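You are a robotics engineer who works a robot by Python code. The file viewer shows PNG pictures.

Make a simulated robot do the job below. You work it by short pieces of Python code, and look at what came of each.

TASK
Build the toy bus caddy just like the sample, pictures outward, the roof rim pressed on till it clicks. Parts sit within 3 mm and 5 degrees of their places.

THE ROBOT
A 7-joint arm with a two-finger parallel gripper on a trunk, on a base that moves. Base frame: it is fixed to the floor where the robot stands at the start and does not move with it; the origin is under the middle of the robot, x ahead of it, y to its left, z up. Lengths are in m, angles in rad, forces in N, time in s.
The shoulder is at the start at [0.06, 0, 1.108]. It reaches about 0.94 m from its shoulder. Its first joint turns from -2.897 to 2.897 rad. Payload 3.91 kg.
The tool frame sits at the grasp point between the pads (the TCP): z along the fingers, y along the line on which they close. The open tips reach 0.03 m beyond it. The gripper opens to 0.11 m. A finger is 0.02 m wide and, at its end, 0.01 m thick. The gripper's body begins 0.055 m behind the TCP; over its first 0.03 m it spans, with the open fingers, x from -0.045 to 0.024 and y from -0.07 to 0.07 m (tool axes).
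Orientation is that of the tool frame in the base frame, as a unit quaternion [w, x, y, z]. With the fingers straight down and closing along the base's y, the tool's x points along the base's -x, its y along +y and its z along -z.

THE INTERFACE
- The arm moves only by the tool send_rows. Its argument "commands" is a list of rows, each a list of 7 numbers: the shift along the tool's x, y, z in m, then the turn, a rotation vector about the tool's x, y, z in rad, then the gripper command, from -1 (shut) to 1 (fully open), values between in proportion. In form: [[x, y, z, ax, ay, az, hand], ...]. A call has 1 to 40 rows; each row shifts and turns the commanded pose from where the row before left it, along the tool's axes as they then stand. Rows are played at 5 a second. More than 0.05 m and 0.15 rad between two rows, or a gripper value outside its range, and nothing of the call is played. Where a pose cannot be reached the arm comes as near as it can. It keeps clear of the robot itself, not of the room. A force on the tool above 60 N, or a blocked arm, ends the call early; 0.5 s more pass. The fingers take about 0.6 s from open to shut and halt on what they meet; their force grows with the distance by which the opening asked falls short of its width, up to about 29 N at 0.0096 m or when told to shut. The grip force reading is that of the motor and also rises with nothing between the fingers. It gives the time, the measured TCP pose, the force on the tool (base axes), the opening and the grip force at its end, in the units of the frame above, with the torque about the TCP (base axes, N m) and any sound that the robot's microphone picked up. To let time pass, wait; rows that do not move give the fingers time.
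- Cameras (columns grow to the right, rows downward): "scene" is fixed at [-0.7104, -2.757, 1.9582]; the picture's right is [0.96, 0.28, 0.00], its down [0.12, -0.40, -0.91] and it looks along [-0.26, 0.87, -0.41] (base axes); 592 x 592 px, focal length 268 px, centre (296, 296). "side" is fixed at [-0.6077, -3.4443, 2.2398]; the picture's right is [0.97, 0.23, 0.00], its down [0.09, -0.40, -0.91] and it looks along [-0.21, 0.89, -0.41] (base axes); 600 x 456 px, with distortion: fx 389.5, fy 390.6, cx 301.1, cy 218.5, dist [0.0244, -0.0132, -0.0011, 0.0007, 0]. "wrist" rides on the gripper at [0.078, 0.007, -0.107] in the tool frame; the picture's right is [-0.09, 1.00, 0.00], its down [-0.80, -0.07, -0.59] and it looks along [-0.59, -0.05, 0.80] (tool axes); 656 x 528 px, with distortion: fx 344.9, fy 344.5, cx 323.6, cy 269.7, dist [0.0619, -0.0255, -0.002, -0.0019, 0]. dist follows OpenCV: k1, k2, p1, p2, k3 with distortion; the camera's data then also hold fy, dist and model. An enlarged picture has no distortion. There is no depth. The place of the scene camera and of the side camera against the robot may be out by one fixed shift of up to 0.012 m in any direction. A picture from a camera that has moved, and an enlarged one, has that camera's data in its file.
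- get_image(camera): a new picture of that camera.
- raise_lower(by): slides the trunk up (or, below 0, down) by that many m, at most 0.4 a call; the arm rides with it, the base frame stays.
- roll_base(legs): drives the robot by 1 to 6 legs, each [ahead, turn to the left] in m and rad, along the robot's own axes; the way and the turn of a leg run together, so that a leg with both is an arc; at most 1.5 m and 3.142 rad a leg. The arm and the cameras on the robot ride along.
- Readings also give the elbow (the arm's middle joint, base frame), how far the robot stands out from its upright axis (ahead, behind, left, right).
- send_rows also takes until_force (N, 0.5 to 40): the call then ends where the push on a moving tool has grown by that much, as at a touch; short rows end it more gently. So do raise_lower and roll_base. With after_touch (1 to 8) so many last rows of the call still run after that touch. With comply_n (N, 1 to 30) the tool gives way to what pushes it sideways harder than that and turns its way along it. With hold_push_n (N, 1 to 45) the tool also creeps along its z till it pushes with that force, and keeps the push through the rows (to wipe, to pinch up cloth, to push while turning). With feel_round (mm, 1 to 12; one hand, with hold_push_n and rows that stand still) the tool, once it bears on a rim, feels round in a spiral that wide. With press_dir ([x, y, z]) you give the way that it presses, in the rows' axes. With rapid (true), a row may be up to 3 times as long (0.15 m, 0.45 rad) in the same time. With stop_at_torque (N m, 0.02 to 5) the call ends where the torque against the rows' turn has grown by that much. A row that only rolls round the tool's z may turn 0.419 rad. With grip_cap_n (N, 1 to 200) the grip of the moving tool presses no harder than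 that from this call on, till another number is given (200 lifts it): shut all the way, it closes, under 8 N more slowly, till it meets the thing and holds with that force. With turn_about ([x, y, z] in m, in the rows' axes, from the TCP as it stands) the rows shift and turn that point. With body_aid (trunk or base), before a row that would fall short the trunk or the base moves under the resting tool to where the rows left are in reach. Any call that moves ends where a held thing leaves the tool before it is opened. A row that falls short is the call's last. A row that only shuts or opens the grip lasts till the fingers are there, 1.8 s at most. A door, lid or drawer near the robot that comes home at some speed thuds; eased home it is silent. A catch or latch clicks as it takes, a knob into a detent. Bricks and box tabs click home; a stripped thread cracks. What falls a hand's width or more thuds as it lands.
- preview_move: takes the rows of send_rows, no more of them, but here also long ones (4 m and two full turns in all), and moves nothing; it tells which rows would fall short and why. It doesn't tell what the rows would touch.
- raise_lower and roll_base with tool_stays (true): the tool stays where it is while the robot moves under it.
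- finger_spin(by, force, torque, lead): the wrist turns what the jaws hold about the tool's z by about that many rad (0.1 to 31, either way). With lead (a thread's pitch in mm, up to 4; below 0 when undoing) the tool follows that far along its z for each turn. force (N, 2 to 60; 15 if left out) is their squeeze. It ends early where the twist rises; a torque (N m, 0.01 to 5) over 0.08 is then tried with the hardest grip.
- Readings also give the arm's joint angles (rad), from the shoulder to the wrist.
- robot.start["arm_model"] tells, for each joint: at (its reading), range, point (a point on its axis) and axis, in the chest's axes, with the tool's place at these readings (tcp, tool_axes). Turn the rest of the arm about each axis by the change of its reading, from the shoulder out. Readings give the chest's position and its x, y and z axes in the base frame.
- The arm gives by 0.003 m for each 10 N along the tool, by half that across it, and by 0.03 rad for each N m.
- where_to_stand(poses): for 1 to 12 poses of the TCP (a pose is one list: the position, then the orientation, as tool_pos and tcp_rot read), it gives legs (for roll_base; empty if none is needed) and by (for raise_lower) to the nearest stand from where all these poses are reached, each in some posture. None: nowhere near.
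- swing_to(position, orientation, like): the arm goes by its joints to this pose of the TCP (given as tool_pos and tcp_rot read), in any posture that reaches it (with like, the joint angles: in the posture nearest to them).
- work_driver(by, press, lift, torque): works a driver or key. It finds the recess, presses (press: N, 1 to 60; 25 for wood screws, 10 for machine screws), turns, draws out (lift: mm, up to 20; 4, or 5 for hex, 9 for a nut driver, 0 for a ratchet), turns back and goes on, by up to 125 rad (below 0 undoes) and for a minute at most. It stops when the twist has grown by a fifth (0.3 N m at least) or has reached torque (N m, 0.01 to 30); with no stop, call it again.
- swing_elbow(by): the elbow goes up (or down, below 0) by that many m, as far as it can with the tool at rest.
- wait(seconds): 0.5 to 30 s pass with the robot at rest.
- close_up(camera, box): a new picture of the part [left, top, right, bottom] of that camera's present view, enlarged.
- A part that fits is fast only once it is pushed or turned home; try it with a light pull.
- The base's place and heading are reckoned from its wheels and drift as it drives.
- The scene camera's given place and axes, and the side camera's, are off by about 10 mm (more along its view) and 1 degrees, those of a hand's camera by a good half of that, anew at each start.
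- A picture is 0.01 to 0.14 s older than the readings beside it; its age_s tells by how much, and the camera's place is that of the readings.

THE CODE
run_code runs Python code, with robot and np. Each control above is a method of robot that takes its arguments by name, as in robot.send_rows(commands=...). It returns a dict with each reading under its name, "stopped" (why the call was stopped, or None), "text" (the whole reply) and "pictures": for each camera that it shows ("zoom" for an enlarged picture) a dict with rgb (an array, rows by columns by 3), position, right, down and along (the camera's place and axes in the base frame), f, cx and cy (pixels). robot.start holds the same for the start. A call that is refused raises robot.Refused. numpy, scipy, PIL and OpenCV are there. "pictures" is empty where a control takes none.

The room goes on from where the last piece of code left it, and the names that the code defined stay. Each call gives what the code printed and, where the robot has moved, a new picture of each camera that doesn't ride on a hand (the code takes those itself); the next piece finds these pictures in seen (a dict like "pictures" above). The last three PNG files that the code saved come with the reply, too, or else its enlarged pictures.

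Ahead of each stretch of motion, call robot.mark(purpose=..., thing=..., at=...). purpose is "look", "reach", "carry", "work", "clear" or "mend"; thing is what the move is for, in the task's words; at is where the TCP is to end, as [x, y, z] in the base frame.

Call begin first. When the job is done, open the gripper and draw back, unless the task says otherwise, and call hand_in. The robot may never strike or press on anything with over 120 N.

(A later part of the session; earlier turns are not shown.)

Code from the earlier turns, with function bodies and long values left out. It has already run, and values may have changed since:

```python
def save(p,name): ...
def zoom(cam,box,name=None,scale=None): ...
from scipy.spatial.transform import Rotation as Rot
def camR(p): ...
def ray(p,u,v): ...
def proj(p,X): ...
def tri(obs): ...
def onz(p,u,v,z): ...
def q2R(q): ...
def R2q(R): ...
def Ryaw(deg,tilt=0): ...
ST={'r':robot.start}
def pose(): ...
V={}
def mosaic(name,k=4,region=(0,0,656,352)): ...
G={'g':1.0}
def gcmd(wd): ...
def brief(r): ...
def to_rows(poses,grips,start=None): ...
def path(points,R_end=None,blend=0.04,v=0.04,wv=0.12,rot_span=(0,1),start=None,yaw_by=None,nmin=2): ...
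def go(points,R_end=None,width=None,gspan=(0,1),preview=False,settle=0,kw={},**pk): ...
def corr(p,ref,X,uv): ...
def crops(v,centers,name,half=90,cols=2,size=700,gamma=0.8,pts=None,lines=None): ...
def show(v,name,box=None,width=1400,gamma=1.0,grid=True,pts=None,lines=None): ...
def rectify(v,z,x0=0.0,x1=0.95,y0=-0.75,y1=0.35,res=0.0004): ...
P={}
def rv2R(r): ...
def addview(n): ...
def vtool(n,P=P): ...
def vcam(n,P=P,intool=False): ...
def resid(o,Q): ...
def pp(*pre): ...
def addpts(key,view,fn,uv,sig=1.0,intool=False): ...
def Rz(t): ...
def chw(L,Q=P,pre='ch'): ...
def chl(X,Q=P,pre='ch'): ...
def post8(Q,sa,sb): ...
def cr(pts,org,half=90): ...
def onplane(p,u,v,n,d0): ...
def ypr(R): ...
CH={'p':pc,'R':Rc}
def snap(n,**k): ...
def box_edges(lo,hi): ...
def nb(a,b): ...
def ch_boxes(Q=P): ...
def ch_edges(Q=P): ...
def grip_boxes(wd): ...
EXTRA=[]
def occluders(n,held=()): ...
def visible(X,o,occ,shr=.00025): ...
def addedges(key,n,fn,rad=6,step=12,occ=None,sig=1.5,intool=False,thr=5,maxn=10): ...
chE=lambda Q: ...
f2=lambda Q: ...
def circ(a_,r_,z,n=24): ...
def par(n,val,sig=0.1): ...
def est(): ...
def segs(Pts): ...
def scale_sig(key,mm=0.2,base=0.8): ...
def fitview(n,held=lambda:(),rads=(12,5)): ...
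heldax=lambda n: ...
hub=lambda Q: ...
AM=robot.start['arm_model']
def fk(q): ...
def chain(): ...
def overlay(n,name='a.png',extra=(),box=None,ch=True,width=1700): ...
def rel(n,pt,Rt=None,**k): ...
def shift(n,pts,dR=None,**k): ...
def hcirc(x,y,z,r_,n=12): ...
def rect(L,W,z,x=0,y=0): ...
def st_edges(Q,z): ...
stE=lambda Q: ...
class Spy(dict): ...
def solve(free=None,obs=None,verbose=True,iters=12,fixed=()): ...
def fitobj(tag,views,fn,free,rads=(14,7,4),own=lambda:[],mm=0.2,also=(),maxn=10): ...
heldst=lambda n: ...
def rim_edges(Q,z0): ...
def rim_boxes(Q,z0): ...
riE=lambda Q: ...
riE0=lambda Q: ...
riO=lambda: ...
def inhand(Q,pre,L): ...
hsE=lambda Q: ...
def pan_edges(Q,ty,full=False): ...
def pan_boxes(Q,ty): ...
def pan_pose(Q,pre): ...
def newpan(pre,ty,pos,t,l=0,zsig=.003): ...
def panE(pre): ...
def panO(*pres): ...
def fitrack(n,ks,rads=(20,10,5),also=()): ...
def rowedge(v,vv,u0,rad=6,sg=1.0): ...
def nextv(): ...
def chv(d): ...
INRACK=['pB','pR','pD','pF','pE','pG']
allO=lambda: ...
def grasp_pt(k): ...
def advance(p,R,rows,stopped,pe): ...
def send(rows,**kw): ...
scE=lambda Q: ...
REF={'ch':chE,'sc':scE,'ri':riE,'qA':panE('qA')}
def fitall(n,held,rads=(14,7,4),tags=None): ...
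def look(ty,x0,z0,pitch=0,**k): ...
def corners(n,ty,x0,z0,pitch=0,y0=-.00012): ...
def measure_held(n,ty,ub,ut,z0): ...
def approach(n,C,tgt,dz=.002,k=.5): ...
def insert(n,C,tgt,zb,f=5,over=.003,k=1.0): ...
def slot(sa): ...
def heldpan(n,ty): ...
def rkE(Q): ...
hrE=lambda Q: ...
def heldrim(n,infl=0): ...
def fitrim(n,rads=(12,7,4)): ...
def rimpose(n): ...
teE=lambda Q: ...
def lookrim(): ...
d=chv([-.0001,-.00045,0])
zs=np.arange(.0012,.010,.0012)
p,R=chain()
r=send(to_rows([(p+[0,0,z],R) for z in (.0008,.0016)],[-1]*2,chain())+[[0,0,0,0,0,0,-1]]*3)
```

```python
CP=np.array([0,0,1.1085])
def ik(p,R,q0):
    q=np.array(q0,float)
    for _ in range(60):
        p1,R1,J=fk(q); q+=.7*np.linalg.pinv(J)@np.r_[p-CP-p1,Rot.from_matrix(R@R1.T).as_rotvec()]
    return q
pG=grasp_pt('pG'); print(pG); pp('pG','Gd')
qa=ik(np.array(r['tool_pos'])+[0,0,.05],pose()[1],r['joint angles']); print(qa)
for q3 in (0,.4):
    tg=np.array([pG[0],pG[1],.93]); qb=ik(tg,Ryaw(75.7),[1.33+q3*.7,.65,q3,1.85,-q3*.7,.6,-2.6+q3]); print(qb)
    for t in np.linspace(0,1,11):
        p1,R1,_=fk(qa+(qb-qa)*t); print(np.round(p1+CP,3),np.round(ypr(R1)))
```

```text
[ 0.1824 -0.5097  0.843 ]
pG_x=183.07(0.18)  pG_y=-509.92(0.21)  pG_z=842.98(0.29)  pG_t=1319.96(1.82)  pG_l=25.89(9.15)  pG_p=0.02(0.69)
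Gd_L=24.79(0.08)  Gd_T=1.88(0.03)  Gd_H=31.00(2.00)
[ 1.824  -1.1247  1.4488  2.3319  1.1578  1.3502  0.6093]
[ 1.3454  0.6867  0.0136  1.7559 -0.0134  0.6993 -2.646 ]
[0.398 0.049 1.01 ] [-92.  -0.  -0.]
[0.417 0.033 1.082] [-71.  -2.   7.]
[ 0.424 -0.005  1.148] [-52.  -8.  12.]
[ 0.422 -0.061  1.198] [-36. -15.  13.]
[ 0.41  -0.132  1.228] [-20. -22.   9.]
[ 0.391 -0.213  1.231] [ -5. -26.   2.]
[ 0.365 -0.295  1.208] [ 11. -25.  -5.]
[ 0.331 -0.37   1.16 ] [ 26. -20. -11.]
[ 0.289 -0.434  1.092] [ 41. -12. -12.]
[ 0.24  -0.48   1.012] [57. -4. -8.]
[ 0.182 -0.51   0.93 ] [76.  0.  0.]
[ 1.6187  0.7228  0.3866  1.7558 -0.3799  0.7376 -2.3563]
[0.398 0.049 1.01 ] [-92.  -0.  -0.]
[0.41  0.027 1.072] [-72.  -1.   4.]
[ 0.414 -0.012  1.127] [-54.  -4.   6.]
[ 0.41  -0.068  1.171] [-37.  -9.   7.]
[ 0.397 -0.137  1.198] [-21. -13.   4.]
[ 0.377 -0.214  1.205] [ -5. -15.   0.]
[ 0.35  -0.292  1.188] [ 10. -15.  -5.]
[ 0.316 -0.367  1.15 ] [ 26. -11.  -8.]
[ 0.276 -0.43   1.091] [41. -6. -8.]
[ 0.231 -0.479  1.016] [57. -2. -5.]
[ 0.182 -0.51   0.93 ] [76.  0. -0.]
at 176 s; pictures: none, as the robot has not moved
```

```python
def elbow(q):
    R=np.eye(3);t=np.zeros(3)
    for i in range(3):
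        ax=np.array(AM['axis'][i]);pt=np.array(AM['point'][i]); Ri=rv2R(ax/np.linalg.norm(ax)*(q[i]-AM['at'][i])); t=t+R@(pt-Ri@pt); R=R@Ri
    return R@AM['point'][3]+t+CP
RG=np.array(AM['range'])
def sim(ps,q):
    q=np.array(q,float)
    for k,(p,R) in enumerate(ps):
        for _ in range(25):
            p1,R1,J=fk(q); e=np.r_[p-CP-p1,Rot.from_matrix(R@R1.T).as_rotvec()]; dq=.3*np.linalg.pinv(J)@e
            bad=(q+dq>RG[:,1])|(q+dq<RG[:,0])
            if bad.any(): J[:,bad]=0; dq=.3*np.linalg.pinv(J)@e
            q+=dq
        if k%3==0 or k==len(ps)-1: print(np.round(p,3),np.round(q,2),np.round(elbow(q),2))
p,R=chain()
for ps_ in (75.7,-104.3):
    pts=[[p[0],p[1],1.03],[0.35,-0.22,1.02],[pG[0]+.008,pG[1]+.012,.96],[pG[0],pG[1],.855]]
    args=dict(start=chain(),blend=[0.03,.12,0.04],rot_span=(0.06,0.85),v=.045,wv=.14,yaw_by=ps_-ypr(R)[0])
    go(pts,Ryaw(ps_),preview=True,**args); sim(path(pts,Ryaw(ps_),**args),r['joint angles'])
```

```text
26 would fall short: row 15, 16, 17, 18, 19, 20, 21, 22, 23, 24, 25, 26 (row 15: joint 1 at its end (1 is at the shoulder); short by 0.008 m and 0.035 rad; another posture of the arm reaches the last pose; with body_aid the robot looks for a place from which the rows are in reach)
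[0.398 0.051 0.981] [ 1.84 -1.16  1.52  2.36  1.24  1.31  0.59] [0.19 0.32 1.26]
[ 0.384 -0.026  1.027] [ 1.98 -0.99  1.43  2.36  1.05  1.26  0.13] [0.22 0.27 1.32]
[ 0.37  -0.108  1.024] [ 2.23 -0.83  1.51  2.36  0.97  1.1  -0.44] [0.26 0.2  1.37]
[ 0.353 -0.178  1.02 ] [ 2.49 -0.69  1.64  2.32  0.87  0.98 -0.95] [0.28 0.12 1.4 ]
[ 0.33  -0.242  1.012] [ 2.78 -0.6   1.81  2.27  0.78  0.89 -1.45] [0.28 0.04 1.42]
[ 0.301 -0.304  1.002] [ 2.86 -1.83  1.18  2.33  1.5   2.03 -2.39] [0.43 0.07 1.02]
[ 0.264 -0.369  0.988] [ 2.86 -1.83  1.31  2.35  1.59  1.91 -2.84] [0.43 0.07 1.02]
[ 0.216 -0.453  0.97 ] [ 2.86 -1.83  1.38  2.05  1.7   1.82 -2.88] [0.42 0.07 1.02]
[ 0.184 -0.507  0.875] [ 2.86 -1.83  1.55  1.94  1.77  1.64 -2.88] [0.42 0.06 1.01]
[ 0.182 -0.51   0.855] [ 2.86 -1.83  1.58  1.94  1.78  1.6  -2.88] [0.42 0.06 1.01]
19 would fall short: row 11, 12, 13, 14, 15, 16, 17, 18, 19 (row 11: joint 1 at its end (1 is at the shoulder); short by 0.043 m and 0.017 rad; another posture of the arm reaches the last pose; with body_aid the robot looks for a place from which the rows are in reach)
[0.398 0.051 0.98 ] [ 1.84 -1.16  1.53  2.36  1.24  1.31  0.59] [0.19 0.32 1.26]
[ 0.383 -0.032  1.027] [ 2.01 -1.05  1.4   2.37  1.08  1.31  0.42] [0.23 0.28 1.3 ]
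[ 0.359 -0.157  1.021] [ 2.42 -0.96  1.48  2.33  1.06  1.22  0.14] [0.32 0.18 1.33]
[ 0.315 -0.277  1.007] [ 2.86 -0.94  1.62  2.23  1.07  1.17 -0.08] [0.37 0.05 1.33]
[ 0.254 -0.387  0.984] [ 2.86 -1.69  1.36  2.35  1.51  1.77 -0.26] [0.43 0.07 1.07]
[ 0.194 -0.492  0.95 ] [ 2.86 -1.69  1.48  2.37  1.6   1.67 -0.26] [0.43 0.07 1.07]
[ 0.182 -0.51   0.855] [ 2.86 -1.69  1.67  2.37  1.73  1.53 -0.26] [0.43 0.07 1.06]
at 176 s; pictures: scene, side
```

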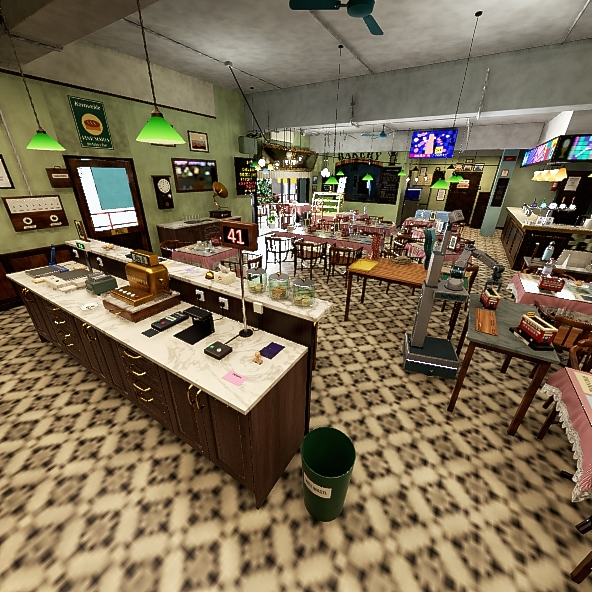

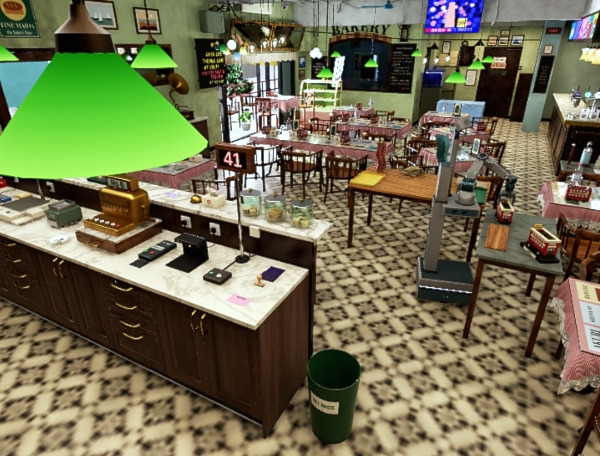

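```python
robot.mark(purpose='clear',thing='roof rim',at=list(chw([.018,0,1.01])))
p,R=chain()
r=send(to_rows([(p-[0,0,.0014],R)],[-1],chain())+[[0,0,0,0,0,0,1]])
p,R=chain(); r=go([p+[0,0,.05]],R,start=chain(),v=.025)
n=nextv(); v=snap(n)
par('rq_x',P['ch_x']);par('rq_y',P['ch_y']);par('rq_t',P['ch_t']);par('rq_z',.9267,.001)
rqE=lambda Q:chw(rim_edges(Q,Q['rq_z']),Q,'rq')
EXTRA.append(lambda:(np.array([P['rq_x'],P['rq_y'],0]),Rz(P['rq_t']),rim_boxes(P,P['rq_z']))); REF['rq']=rqE
fitall(n,lambda:[],rads=(12,6,3)); solve(['rq_',n+'_'],[n+t for t in REF]); pp('rq'); print(chl([P['rq_x'],P['rq_y'],P['rq_z']])*1e3,np.degrees(P['rq_t']-P['ch_t']))
show(v,'a.png',width=1300,gamma=.7)
qa=np.array(r['joint angles'])
for q3 in (.4,.6,.8):
    tg=np.array([pG[0],pG[1],.925]); qb=ik(tg,Ryaw(75.6),[1.33+q3*.7,.65+q3*.15,q3,1.85,-q3*.9,.7,-2.65+q3*.7]); print(qb,np.round(elbow(qb),2),'peak',max(fk(qa+(qb-qa)*t)[0][2] for t in np.linspace(0,1,21))+CP[2])
    if q3==.6: sim(path([[pG[0],pG[1],1.0],[0.36,-0.22,1.02],chw([.0995,0,1.02]),chw([.0995,0,.985])],Ryaw(-2.4),start=(tg,Ryaw(75.6)),blend=[.06,.12,.02],rot_span=(.1,.9)),qb)
zoom('scene',[470,280,560,360],'z1.png',2);
```

```text
t 176.3 pos [0.3977, 0.0495, 0.9601] ypr [-92.43   0.09   0.24] F [0.0, 0.0, -0.5] T [0.01, 0.0, 0.0] w 0.11 gf 0.2 stop None {"joints allow a turn about the tool's z of": [2.443, -4.363]}
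t 177.5 pos [0.3966, 0.0494, 1.0106] ypr [-92.43   0.09   0.4 ] F [-0.5, -0.2, -0.2] T [0.01, -0.01, 0.02] w 0.11 gf 0.0 stop None {"joints allow a turn about the tool's z of": [2.443, -4.538]}
v58 vs chain: cam [-0.0139 -2.0569  0.642 ] [0.2175 0.0494 0.2748] read [-0.9321 -1.4411  0.9254] [0.0966 0.0879 0.4033]
rms px {'v58ch': 1.18, 'v58sc': 0.26, 'v58qA': 0.87, 'v58qB': 2.38, 'v58qD': 0.58, 'v58qE': 0.95, 'v58rk': 0.71, 'v58te': 0.35, 'v58rq': 1.45}
v58_x=0.92(0.05)  v58_y=0.70(0.05)  v58_z=-1.05(0.08)  v58_rx=-1.01(0.53)  v58_ry=0.21(0.35)  v58_rz=-1.61(0.25)
vs chain [-1.0269 -0.4898 -0.2638] [0.0648 0.0105 0.3296]
rms px {'v58ch': 1.21, 'v58sc': 0.28, 'v58qA': 0.88, 'v58qB': 2.28, 'v58qD': 0.42, 'v58qE': 1.06, 'v58rk': 0.63, 'v58te': 0.42, 'v58rq': 0.73}
rq_x=397.16(0.08)  rq_y=31.48(0.08)  rq_t=1531.85(0.63)  rq_z=927.18(0.20)
[ -0.0685  -0.0555 927.1792] 0.19557903885504266
[ 1.6078  0.7294  0.3714  1.7567 -0.373   0.7257 -2.36  ] [ 0.06 -0.28  1.37] peak 1.2041801323601122
[ 1.7362  0.7732  0.5543  1.7567 -0.5543  0.773  -2.2216] [ 0.03 -0.29  1.36] peak 1.1913019721167712
[ 0.182 -0.51   0.943] [ 1.75  0.74  0.57  1.75 -0.53  0.81 -2.24] [ 0.03 -0.28  1.37]
[ 0.222 -0.445  1.004] [ 1.73  0.54  0.64  1.91 -0.43  0.83 -2.1 ] [ 0.05 -0.22  1.42]
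[ 0.284 -0.345  1.011] [ 1.55  0.38  0.65  2.12 -0.34  0.74 -1.68] [ 0.09 -0.17  1.45]
[ 0.339 -0.24   1.017] [ 1.3   0.27  0.66  2.25 -0.25  0.7  -1.16] [ 0.12 -0.12  1.47]
[ 0.37  -0.127  1.02 ] [ 1.03  0.18  0.69  2.34 -0.19  0.67 -0.57] [ 0.13 -0.07  1.48]
[ 0.385 -0.01   1.02 ] [ 0.74  0.16  0.76  2.37 -0.18  0.66  0.05] [ 0.14 -0.04  1.48]
[0.399 0.107 1.02 ] [ 0.4   0.25  0.78  2.28 -0.27  0.7   0.62] [ 0.18 -0.02  1.47]
[0.401 0.131 0.985] [ 0.26  0.36  0.71  2.28 -0.4   0.62  0.79] [ 0.22 -0.02  1.45]
[ 1.8522  0.8358  0.7296  1.7567 -0.726   0.8402 -2.0968] [ 0.   -0.3   1.34] peak 1.1798726931344408
at 178 s; pictures: scene, side, a.png, z1.png
```

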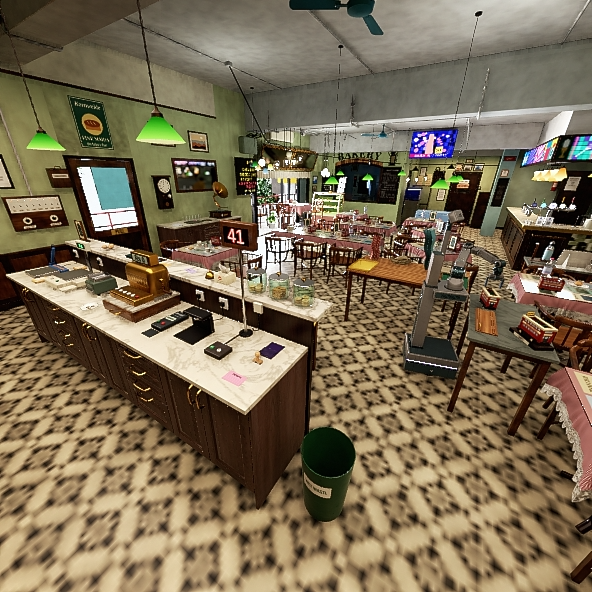

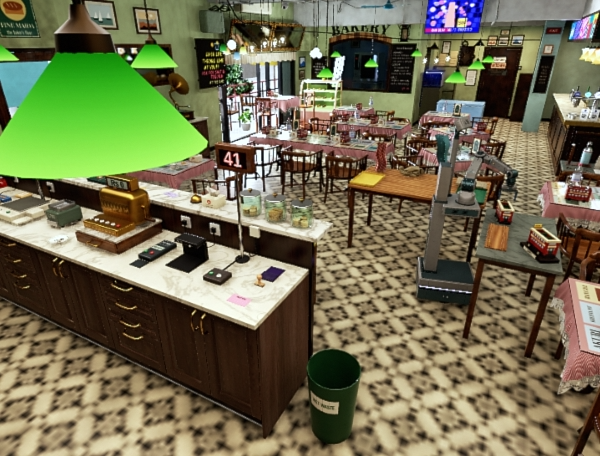

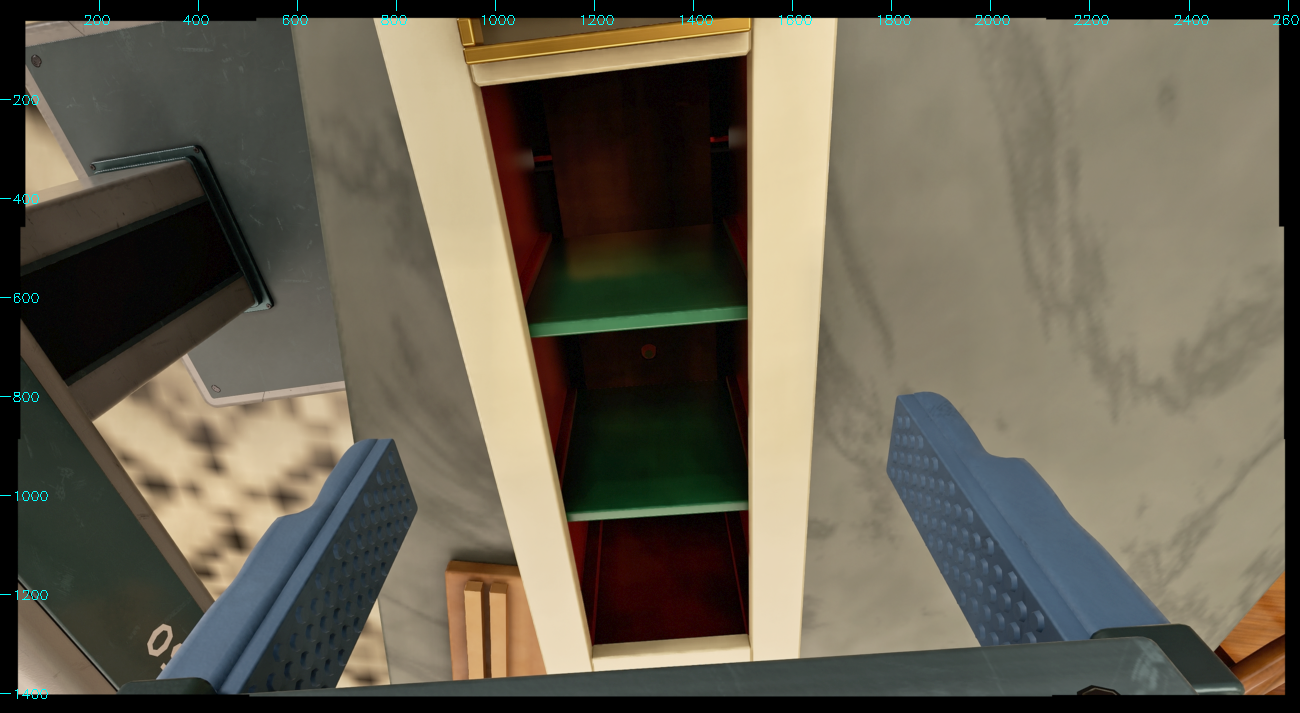

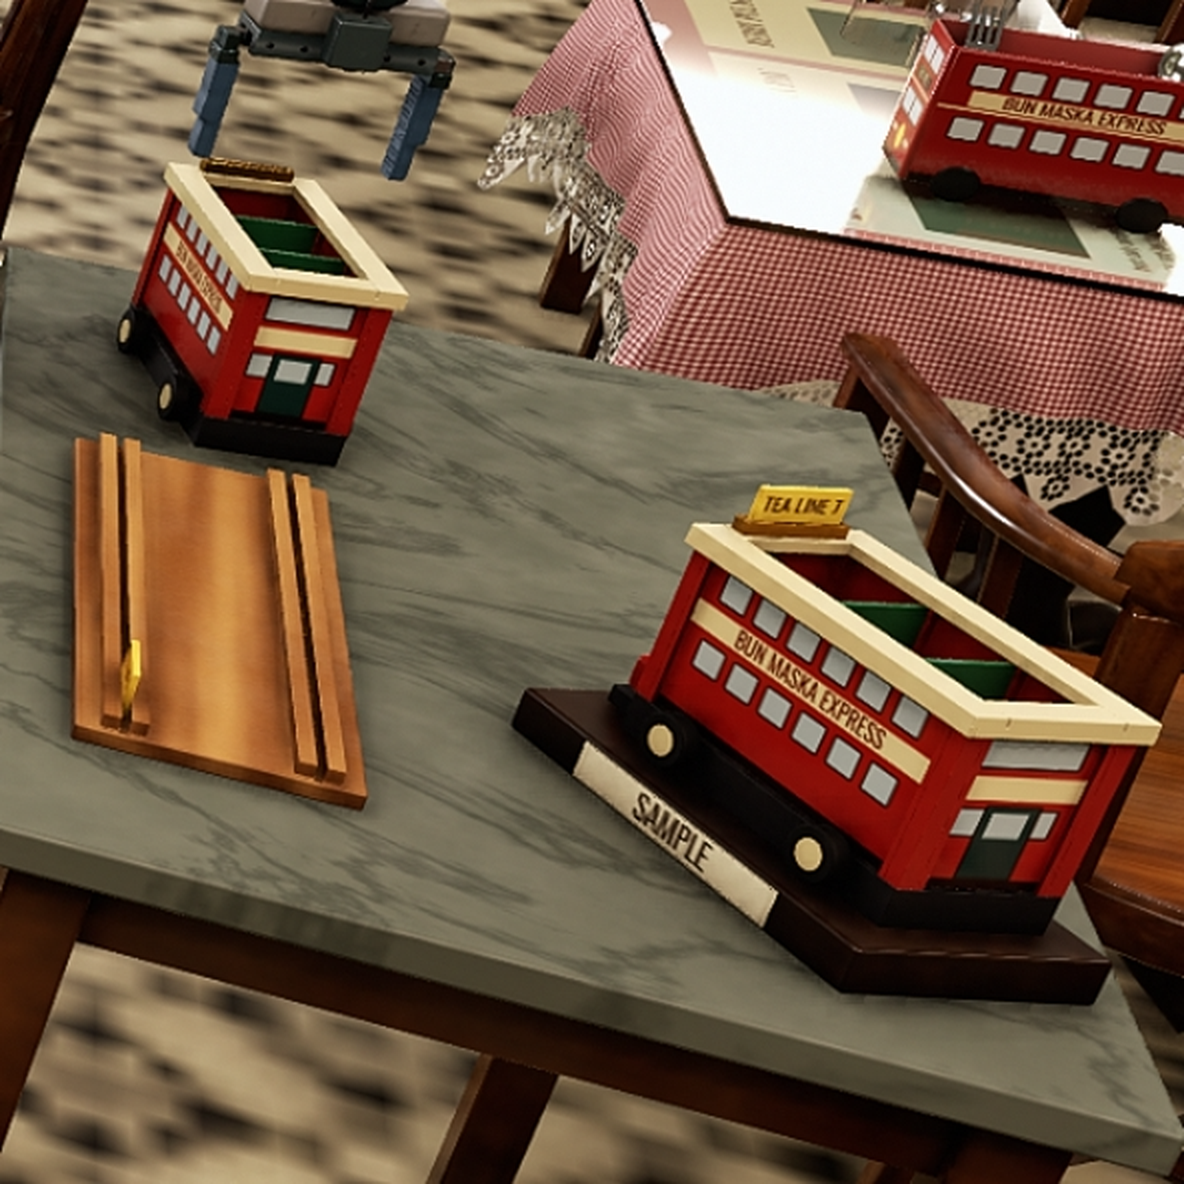

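```python
robot.mark(purpose='reach',thing='route sign',at=[pG[0],pG[1],.855])
tg=np.array([pG[0],pG[1],.925]); Rt=Ryaw(75.6); qb=ik(tg,Rt,[1.68,.75,.48,1.757,-.48,.75,-2.28])
r=robot.swing_to(position=[float(x) for x in tg],orientation=R2q(Rt),like=[float(x) for x in qb]); ST['r']=r; brief(r); print(r['text'])
CH['p'],CH['R']=tg.copy(),Rt.copy()
n=nextv(); v=snap(n); fitrack(n,['pG'],rads=(14,7,4)); fitobj('rk',[n],rkE,[n+'_'],rads=(6,4),own=allO,also=[n+'pG'],maxn=6)
overlay(n,extra=np.vstack([panE('pG')(P),rkE(P)]),width=1300,ch=False)
```

```text
t 182.4 pos [0.1827, -0.5108, 0.9258] ypr [75.46  0.16 -0.02] F [-0.1, -0.1, -0.6] T [-0.02, -0.01, -0.01] w 0.11 gf 0.0 stop None {}
t: 182.4
tool_pos: [0.1827, -0.5108, 0.9258]
tcp_rot: [-0.001, -0.612, 0.791, -0.001]
contact_force: [-0.1, -0.1, -0.6]
torque: [-0.02, -0.01, -0.01]
grip_width: 0.11
gripper_force: 0.0
joint angles: [1.672, 0.749, 0.463, 1.759, -0.469, 0.742, -2.283]
elbow: [0.0502, -0.2823, 1.3646]
trunk travel left (down, up): [-0.554, 0.056]
robot x, y, heading: [-0.0015, -0.0015, 0.001]
stands out: [0.253, 0.25, 0.258, 0.61]
chest position: [-0.0008, 0.0002, 1.1094]
chest axes: [[1.0, 0.0, 0.0001], [0.0, 1.0, 0.0002], [-0.0001, -0.0002, 1.0]]
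v59 vs chain: cam [-1.2621  0.1183  0.885 ] [0.0137 0.1663 0.0399] read [ 0.3036 -1.0565  0.8   ] [-0.1415  0.1607 -0.0205]
rms px {'v59pG': 1.36}
v59_x=0.20(0.14)  v59_y=0.45(0.21)  v59_z=0.05(0.36)  v59_rx=0.54(1.44)  v59_ry=-0.06(1.43)  v59_rz=0.33(1.32)
[ 0.1821 -0.5098  0.9259] [75.5547  0.1327  0.0141]
rms px {'v59rk': 2.07, 'v59pG': 2.08}
at 182 s; pictures: scene, side, a.png
```

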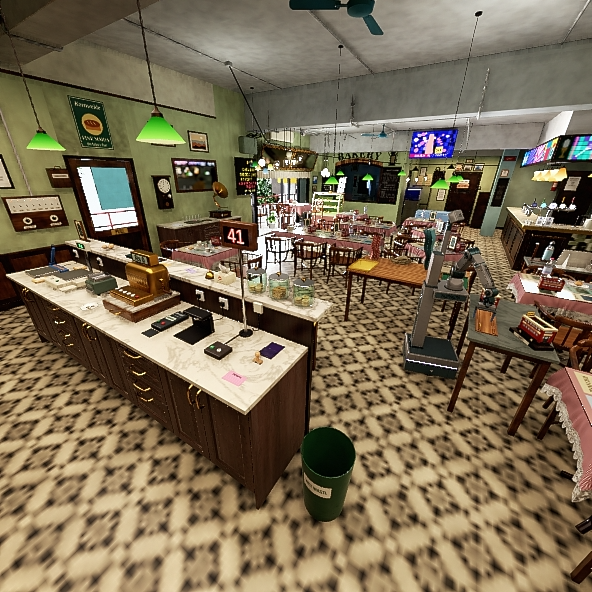

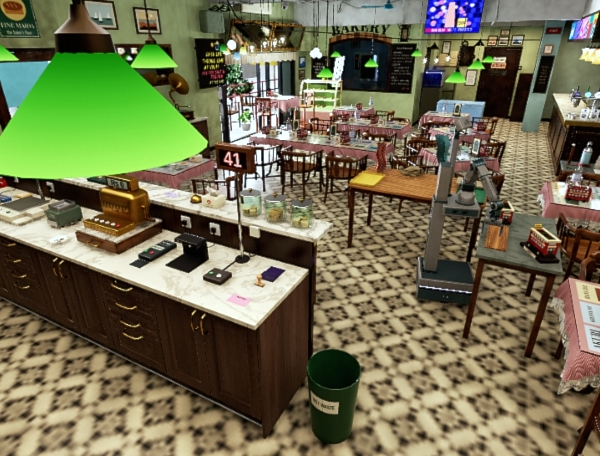

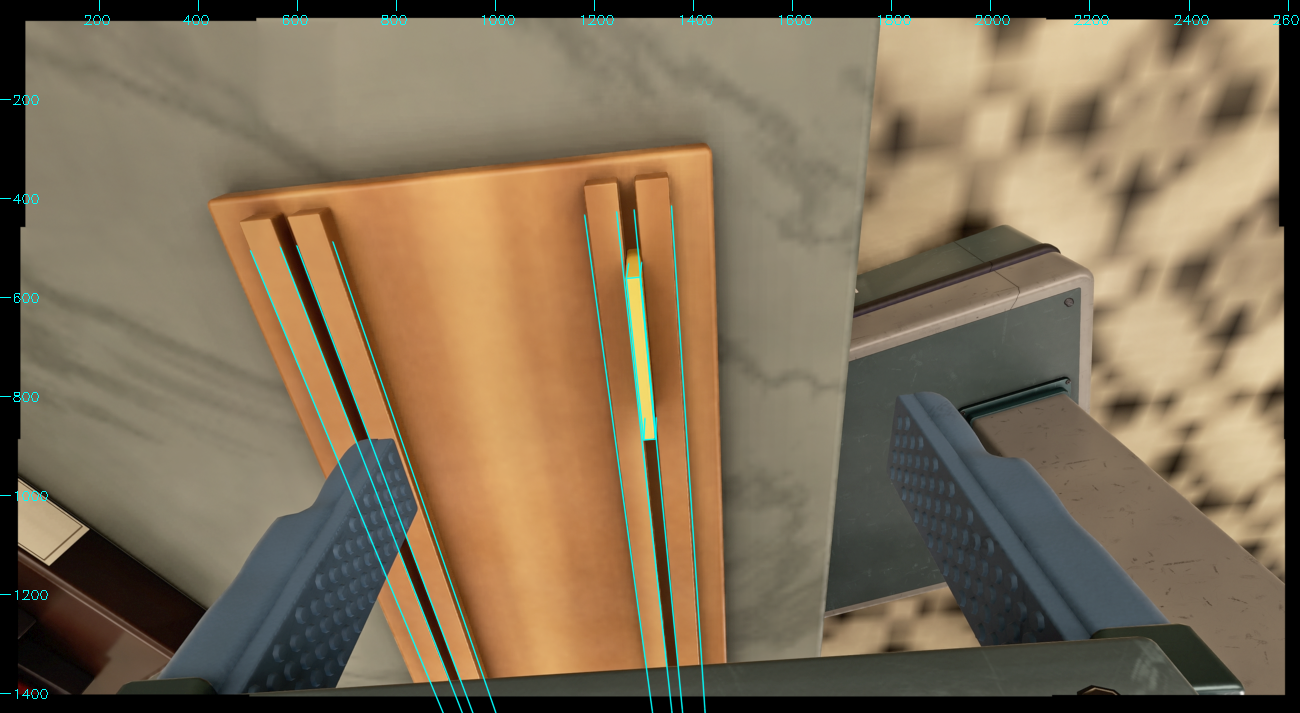

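```python
print(n, pG, G)
print(est()); print(chain()); print(vtool(n))
print({k:P[k] for k in P if k.startswith('Gd') or k.startswith('pG') or k.startswith('rd') or k.startswith('rq')})
```

```text
v59 [ 0.1824 -0.5097  0.843 ] {'g': 1.0}
(array([ 0.1819, -0.5102,  0.9258]), array([[-0.2498, -0.9683, -0.0009],
       [-0.9683,  0.2498, -0.0027],
       [ 0.0029,  0.0002, -1.    ]]))
(array([ 0.1824, -0.5097,  0.925 ]), array([[-0.2487, -0.9686,  0.    ],
       [-0.9686,  0.2487,  0.    ],
       [ 0.    ,  0.    , -1.    ]]))
(array([ 0.1823, -0.5094,  0.9258]), array([[-0.2524, -0.9676,  0.0001],
       [-0.9676,  0.2524, -0.007 ],
       [ 0.0068, -0.0019, -1.    ]]))
{'rd_L': np.float64(0.10879091327238367), 'rd_W': np.float64(0.04772859233698503), 'rd_l': np.float64(0.09015646608557275), 'rd_w': np.float64(0.030252808245753143), 'rd_h': np.float64(0.012432357217424424), 'rd_hh': np.float64(0.009229904221949603), 'rd_ha': np.float64(0.09953576649103035), 'rd_ho': np.float64(0.005121899276113861), 'rd_hi': np.float64(0.0025989636974022225), 'rd_hL': np.float64(0.0287991367967035), 'rd_hl': np.float64(0.02614204303340353), 'Gd_L': np.float64(0.024789436603425315), 'Gd_T': np.float64(0.0018829844349329318), 'Gd_H': np.float64(0.030999999998256915), 'pG_x': np.float64(0.18307372801091398), 'pG_y': np.float64(-0.5099163629726359), 'pG_z': np.float64(0.8429833820437982), 'pG_t': np.float64(1.3199604592710534), 'pG_l': np.float64(0.02589458508613188), 'pG_p': np.float64(2.341128214303e-05), 'rq_x': np.float64(0.3971573752119525), 'rq_y': np.float64(0.03147812445808089), 'rq_t': np.float64(1.5318481552458147), 'rq_z': np.float64(0.9271791912393341)}
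at 182 s; pictures: none, as the robot has not moved
```

```python
from PIL import Image
im=robot.get_image(camera='wrist')['pictures']['wrist']['rgb']
Image.fromarray(im).resize((1312,1056),Image.LANCZOS).save('a.png')
```

```text
at 182 s; pictures: a.png
```

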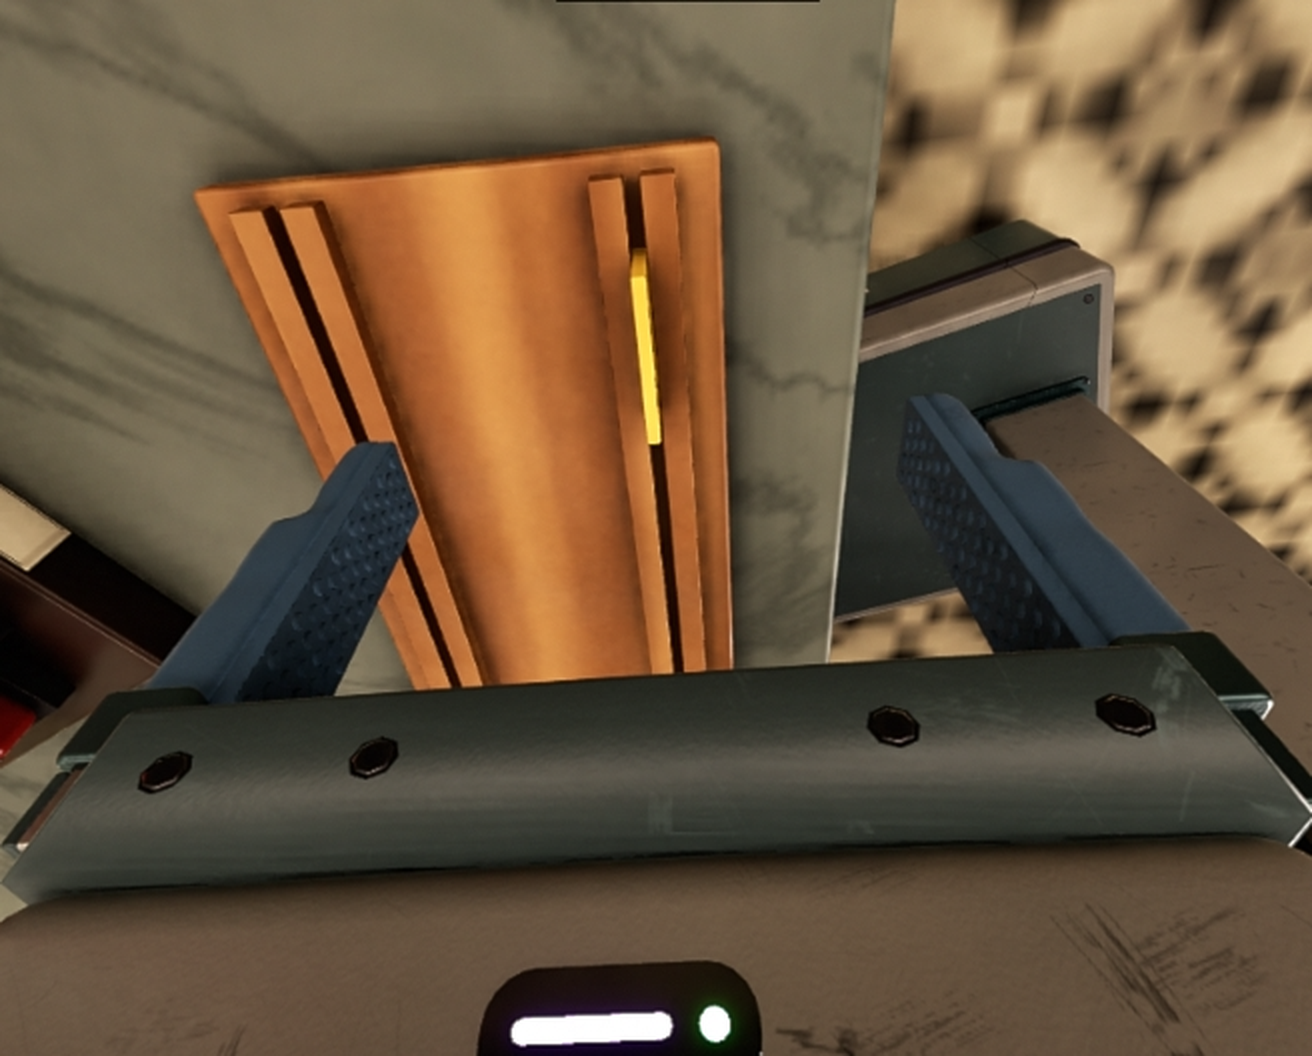

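```python
robot.mark(purpose='reach',thing='route sign',at=[float(pG[0]),float(pG[1]),0.856])
r=shift(n,[pG[0],pG[1],0.856],v=0.014,width=0.016,gspan=(0,.85),settle=1)
n=nextv(); v=snap(n); 
try:
    fitrack(n,['pG'])
except Exception as e: print('fit',e)
print(vtool(n)[0],ypr(vtool(n)[1]),est()[0],grasp_pt('pG'))
im=robot.get_image(camera='wrist')['pictures']['wrist']['rgb']
Image.fromarray(im).resize((1312,1056),Image.LANCZOS).save('a.png')
```

```text
t 184.5 pos [0.1827, -0.5102, 0.8547] ypr [75.46  0.09  0.07] F [-0.1, -0.5, -0.5] T [-0.03, -0.03, -0.02] w 0.0156 gf 0.1 stop None {"joints allow a turn about the tool's z of": [6.283, -1.222]}
v60 vs chain: cam [-0.9626 -0.8215  0.412 ] [0.027  0.0051 0.2414] read [ 0.2111 -0.089  -0.4708] [-0.1414  0.0906  0.0701]
rms px {'v60pG': 2.07}
v60_x=0.22(0.08)  v60_y=0.04(0.20)  v60_z=0.18(0.30)  v60_rx=0.35(1.48)  v60_ry=0.26(1.48)  v60_rz=-0.15(1.24)
[ 0.1823 -0.5105  0.8553] [75.5344  0.032   0.1755]
[ 0.1823 -0.5105  0.8553] [75.5344  0.032   0.1755] [ 0.1821 -0.5106  0.8551] [ 0.1824 -0.5097  0.843 ]
at 184 s; pictures: scene, side, a.png
```

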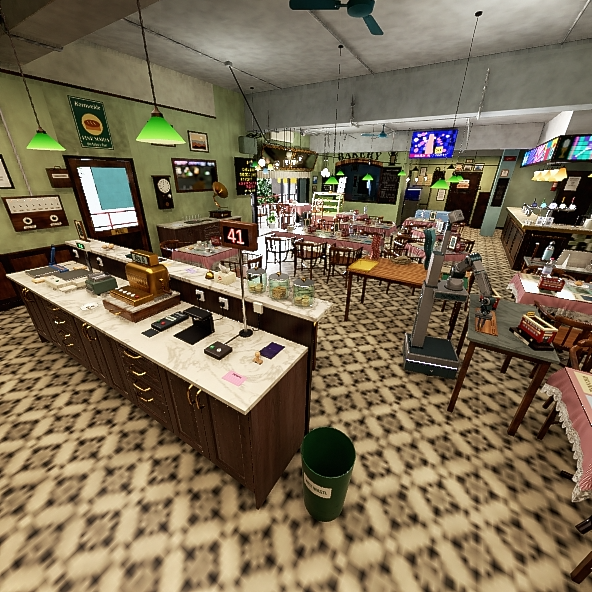

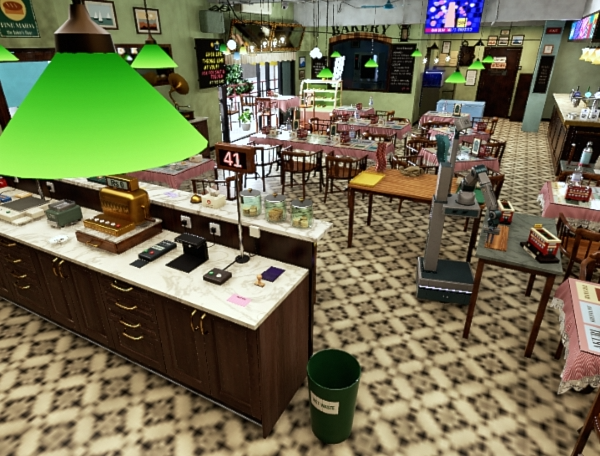

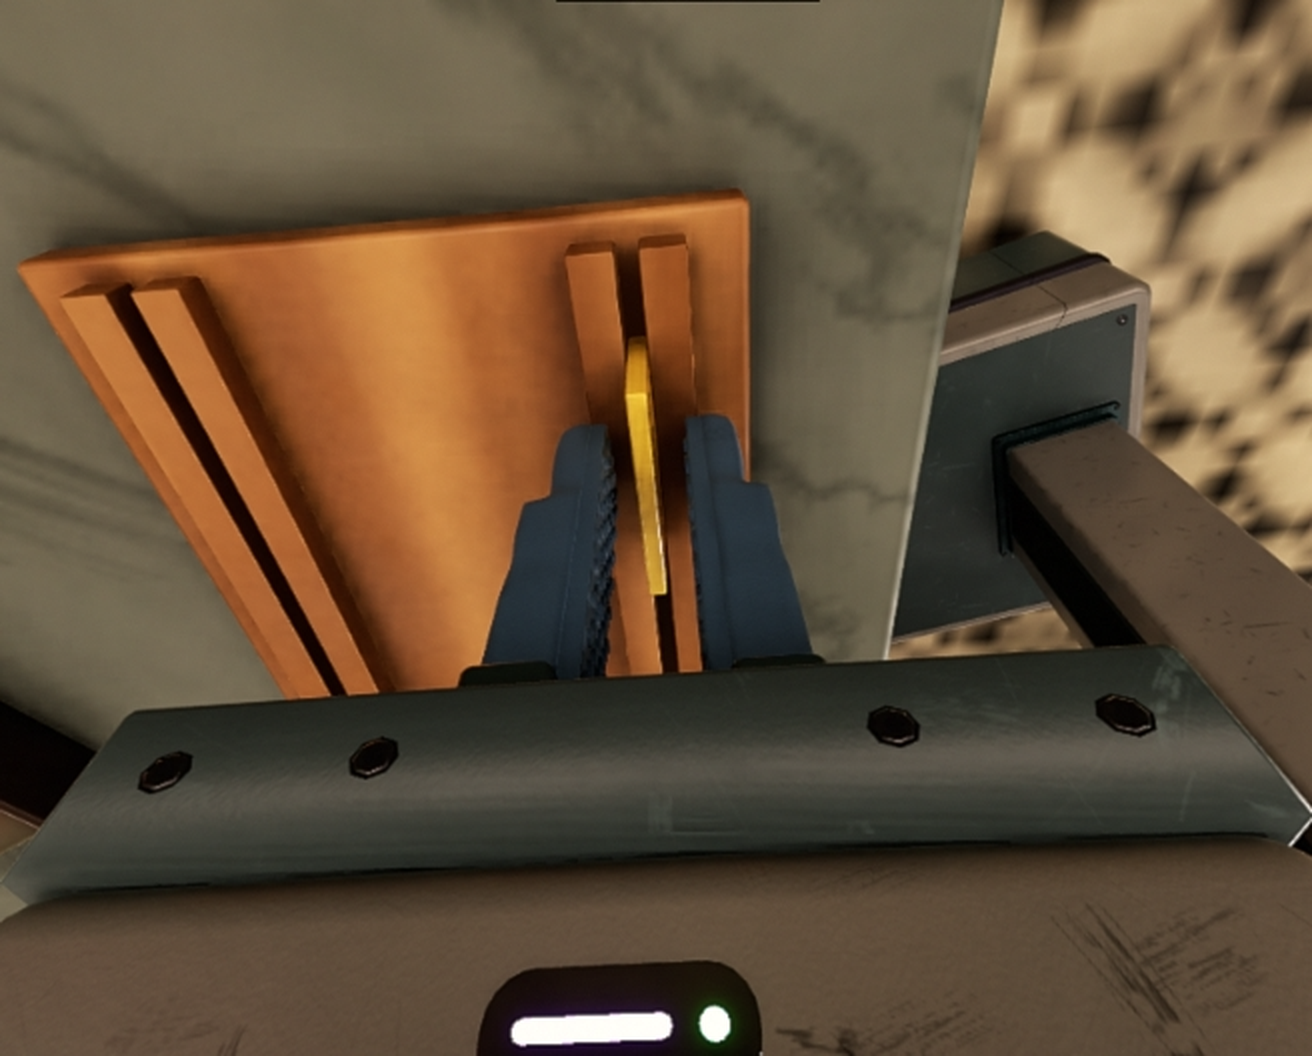

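```python
r=send([[0,0,0,0,0,0,-1]])
p,R=est(); gt=(pan_pose(P,'pG')[0]-p)@R; print(gt*1e3,ypr(R))
HG=dict(x0=gt[0],z0=gt[2],pitch=-np.radians(ypr(R)[1])); print(HG)
n=nextv(); v=snap(n); nG0=n
crops(V[n],[(1285,760),(1320,1150)],'b.png',half=140,cols=2)
hold=chw([P['rd_ha'],0,0.9488],P,'rq'); print(hold,chl(hold))
RG=Ryaw(np.degrees(P['rq_t'])-90)
cp,cR=chain()
ptsG=[[cp[0],cp[1],1.0],[0.36,-0.22,1.025],[hold[0],hold[1],1.025],[hold[0],hold[1],1.003]]
go(ptsG,RG,blend=[.06,.12,.02],start=chain(),rot_span=(.12,.85),preview=True)
```

```text
t 185.0 pos [0.1828, -0.5101, 0.8548] ypr [75.46  0.09  0.07] F [0.9, -0.1, -0.2] T [-0.01, -0.02, -0.05] w 0.0029 gf 28.7 stop None {'mean force': [0.35, -0.11, -0.03], "joints allow a turn about the tool's z of": [6.283, -1.222]}
[-0.7118 -0.7341 12.2541] [75.5443  0.0493  0.1511]
{'x0': np.float64(-0.0007118332736863759), 'z0': np.float64(0.012254141249944991), 'pitch': np.float64(-0.0008603639850268685)}
v61 vs chain: cam [-0.8506 -0.6295  0.5093] [0.0299 0.0078 0.232 ] read [ 0.3111  0.011  -0.3708] [-0.1414  0.0906  0.0701]
[0.401  0.1309 0.9488] [0.0995 0.0003 0.9488]
23 every row is in reach
at 185 s; pictures: scene, side, b.png
```

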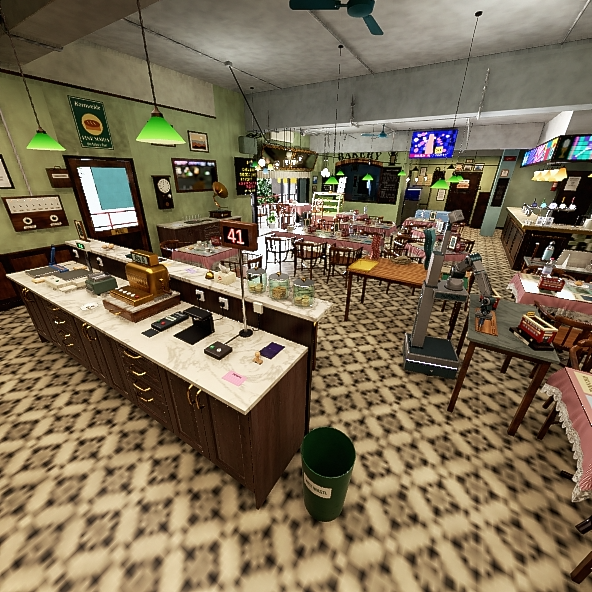

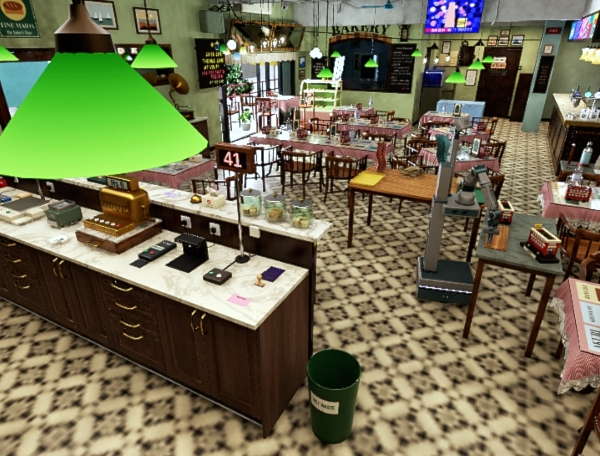

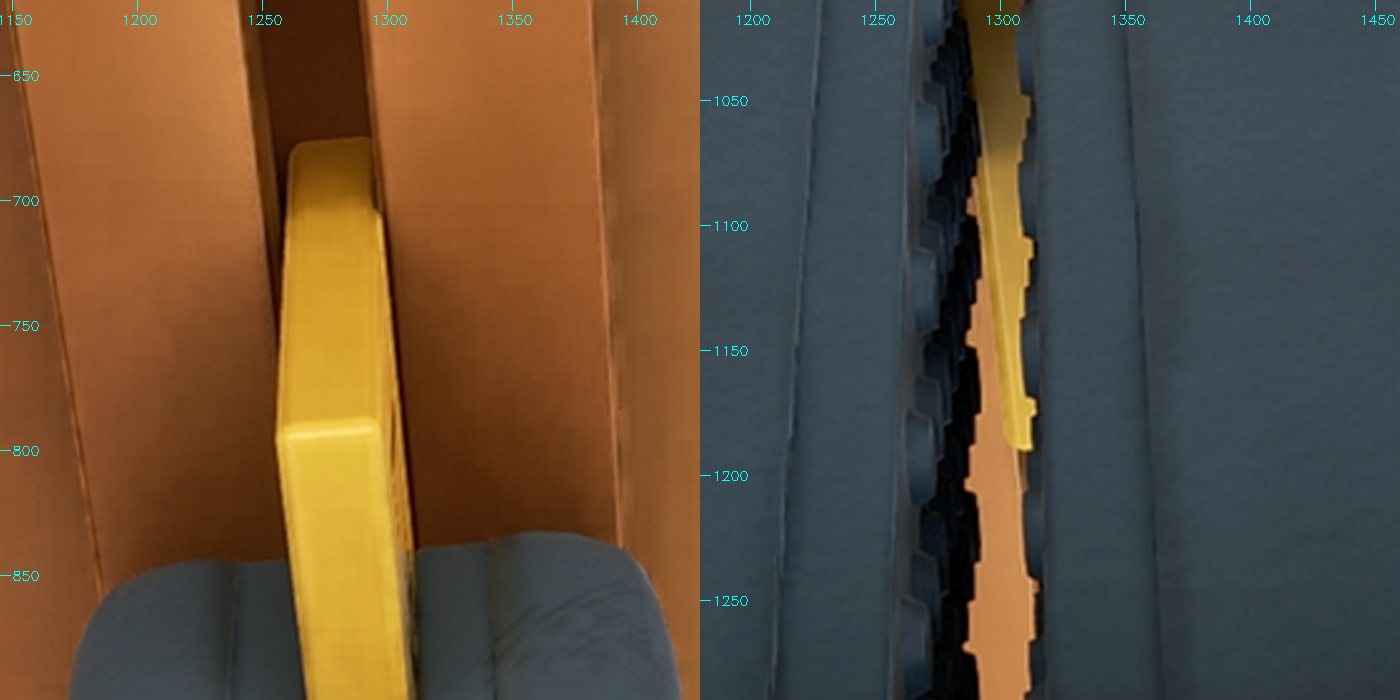

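```python
if 'pG' in INRACK: INRACK.remove('pG')
robot.mark(purpose='carry',thing='route sign',at=[float(hold[0]),float(hold[1]),0.983])
r=go(ptsG,RG,blend=[.06,.12,.02],start=chain(),rot_span=(.12,.85),v=0.036,settle=1)
_hp=heldpan
def heldpan(n,ty):
    L=P[ty+'d_L']+.003; H=P[ty+'d_H']+.003+0.0125
    def f():
        p,R=vtool(n); R=Ryaw(ypr(R)[0])
        return [(p,R,[nb([-L,-.0035,.009],[L,.0035,.03]),nb([-L,-.004,.03],[L,.0045,H])])]
    return f
n,C=look('G',**HG)
crops(V[n],[(1285,720)],'b.png',half=220,cols=1)
```

```text
t 190.7 pos [0.4014, 0.1305, 1.0034] ypr [-2.06  0.12  0.11] F [1.0, 0.1, -0.6] T [0.03, -0.01, -0.01] w 0.0029 gf 28.2 stop None {"joints allow a turn about the tool's z of": [2.618, -4.538]}
v62 vs chain: cam [1.2381 1.0348 1.352 ] [0.2357 0.0406 0.077 ] read [ 0.3669 -0.4384  0.4   ] [0.1693 0.1166 0.1125]
rms px {'v62ch': 1.01, 'v62sc': 0.6, 'v62qA': 2.71, 'v62qD': 1.33, 'v62qE': 1.36, 'v62rq': 2.12}
v62_x=-0.21(0.06)  v62_y=-0.00(0.05)  v62_z=-0.90(0.11)  v62_rx=-0.40(0.60)  v62_ry=1.93(0.45)  v62_rz=-0.74(0.32)
vs chain [ 0.3192 -0.5782 -0.0276] [0.1602 0.1881 0.0679]
bottom corners [ 99.5669  23.8981 959.776 ] [ 99.8747 -25.6797 959.6559] mid [ 99.7208  -0.8908 959.716 ] top mid [ 99.6845  -0.9661 990.7159] ypr [-89.6442   0.1881   0.0679]
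v62 [0.251, 0.307, 0.693, 2.265, -0.314, 0.661, 0.707]
at 191 s; pictures: scene, side, a.png, b.png
```

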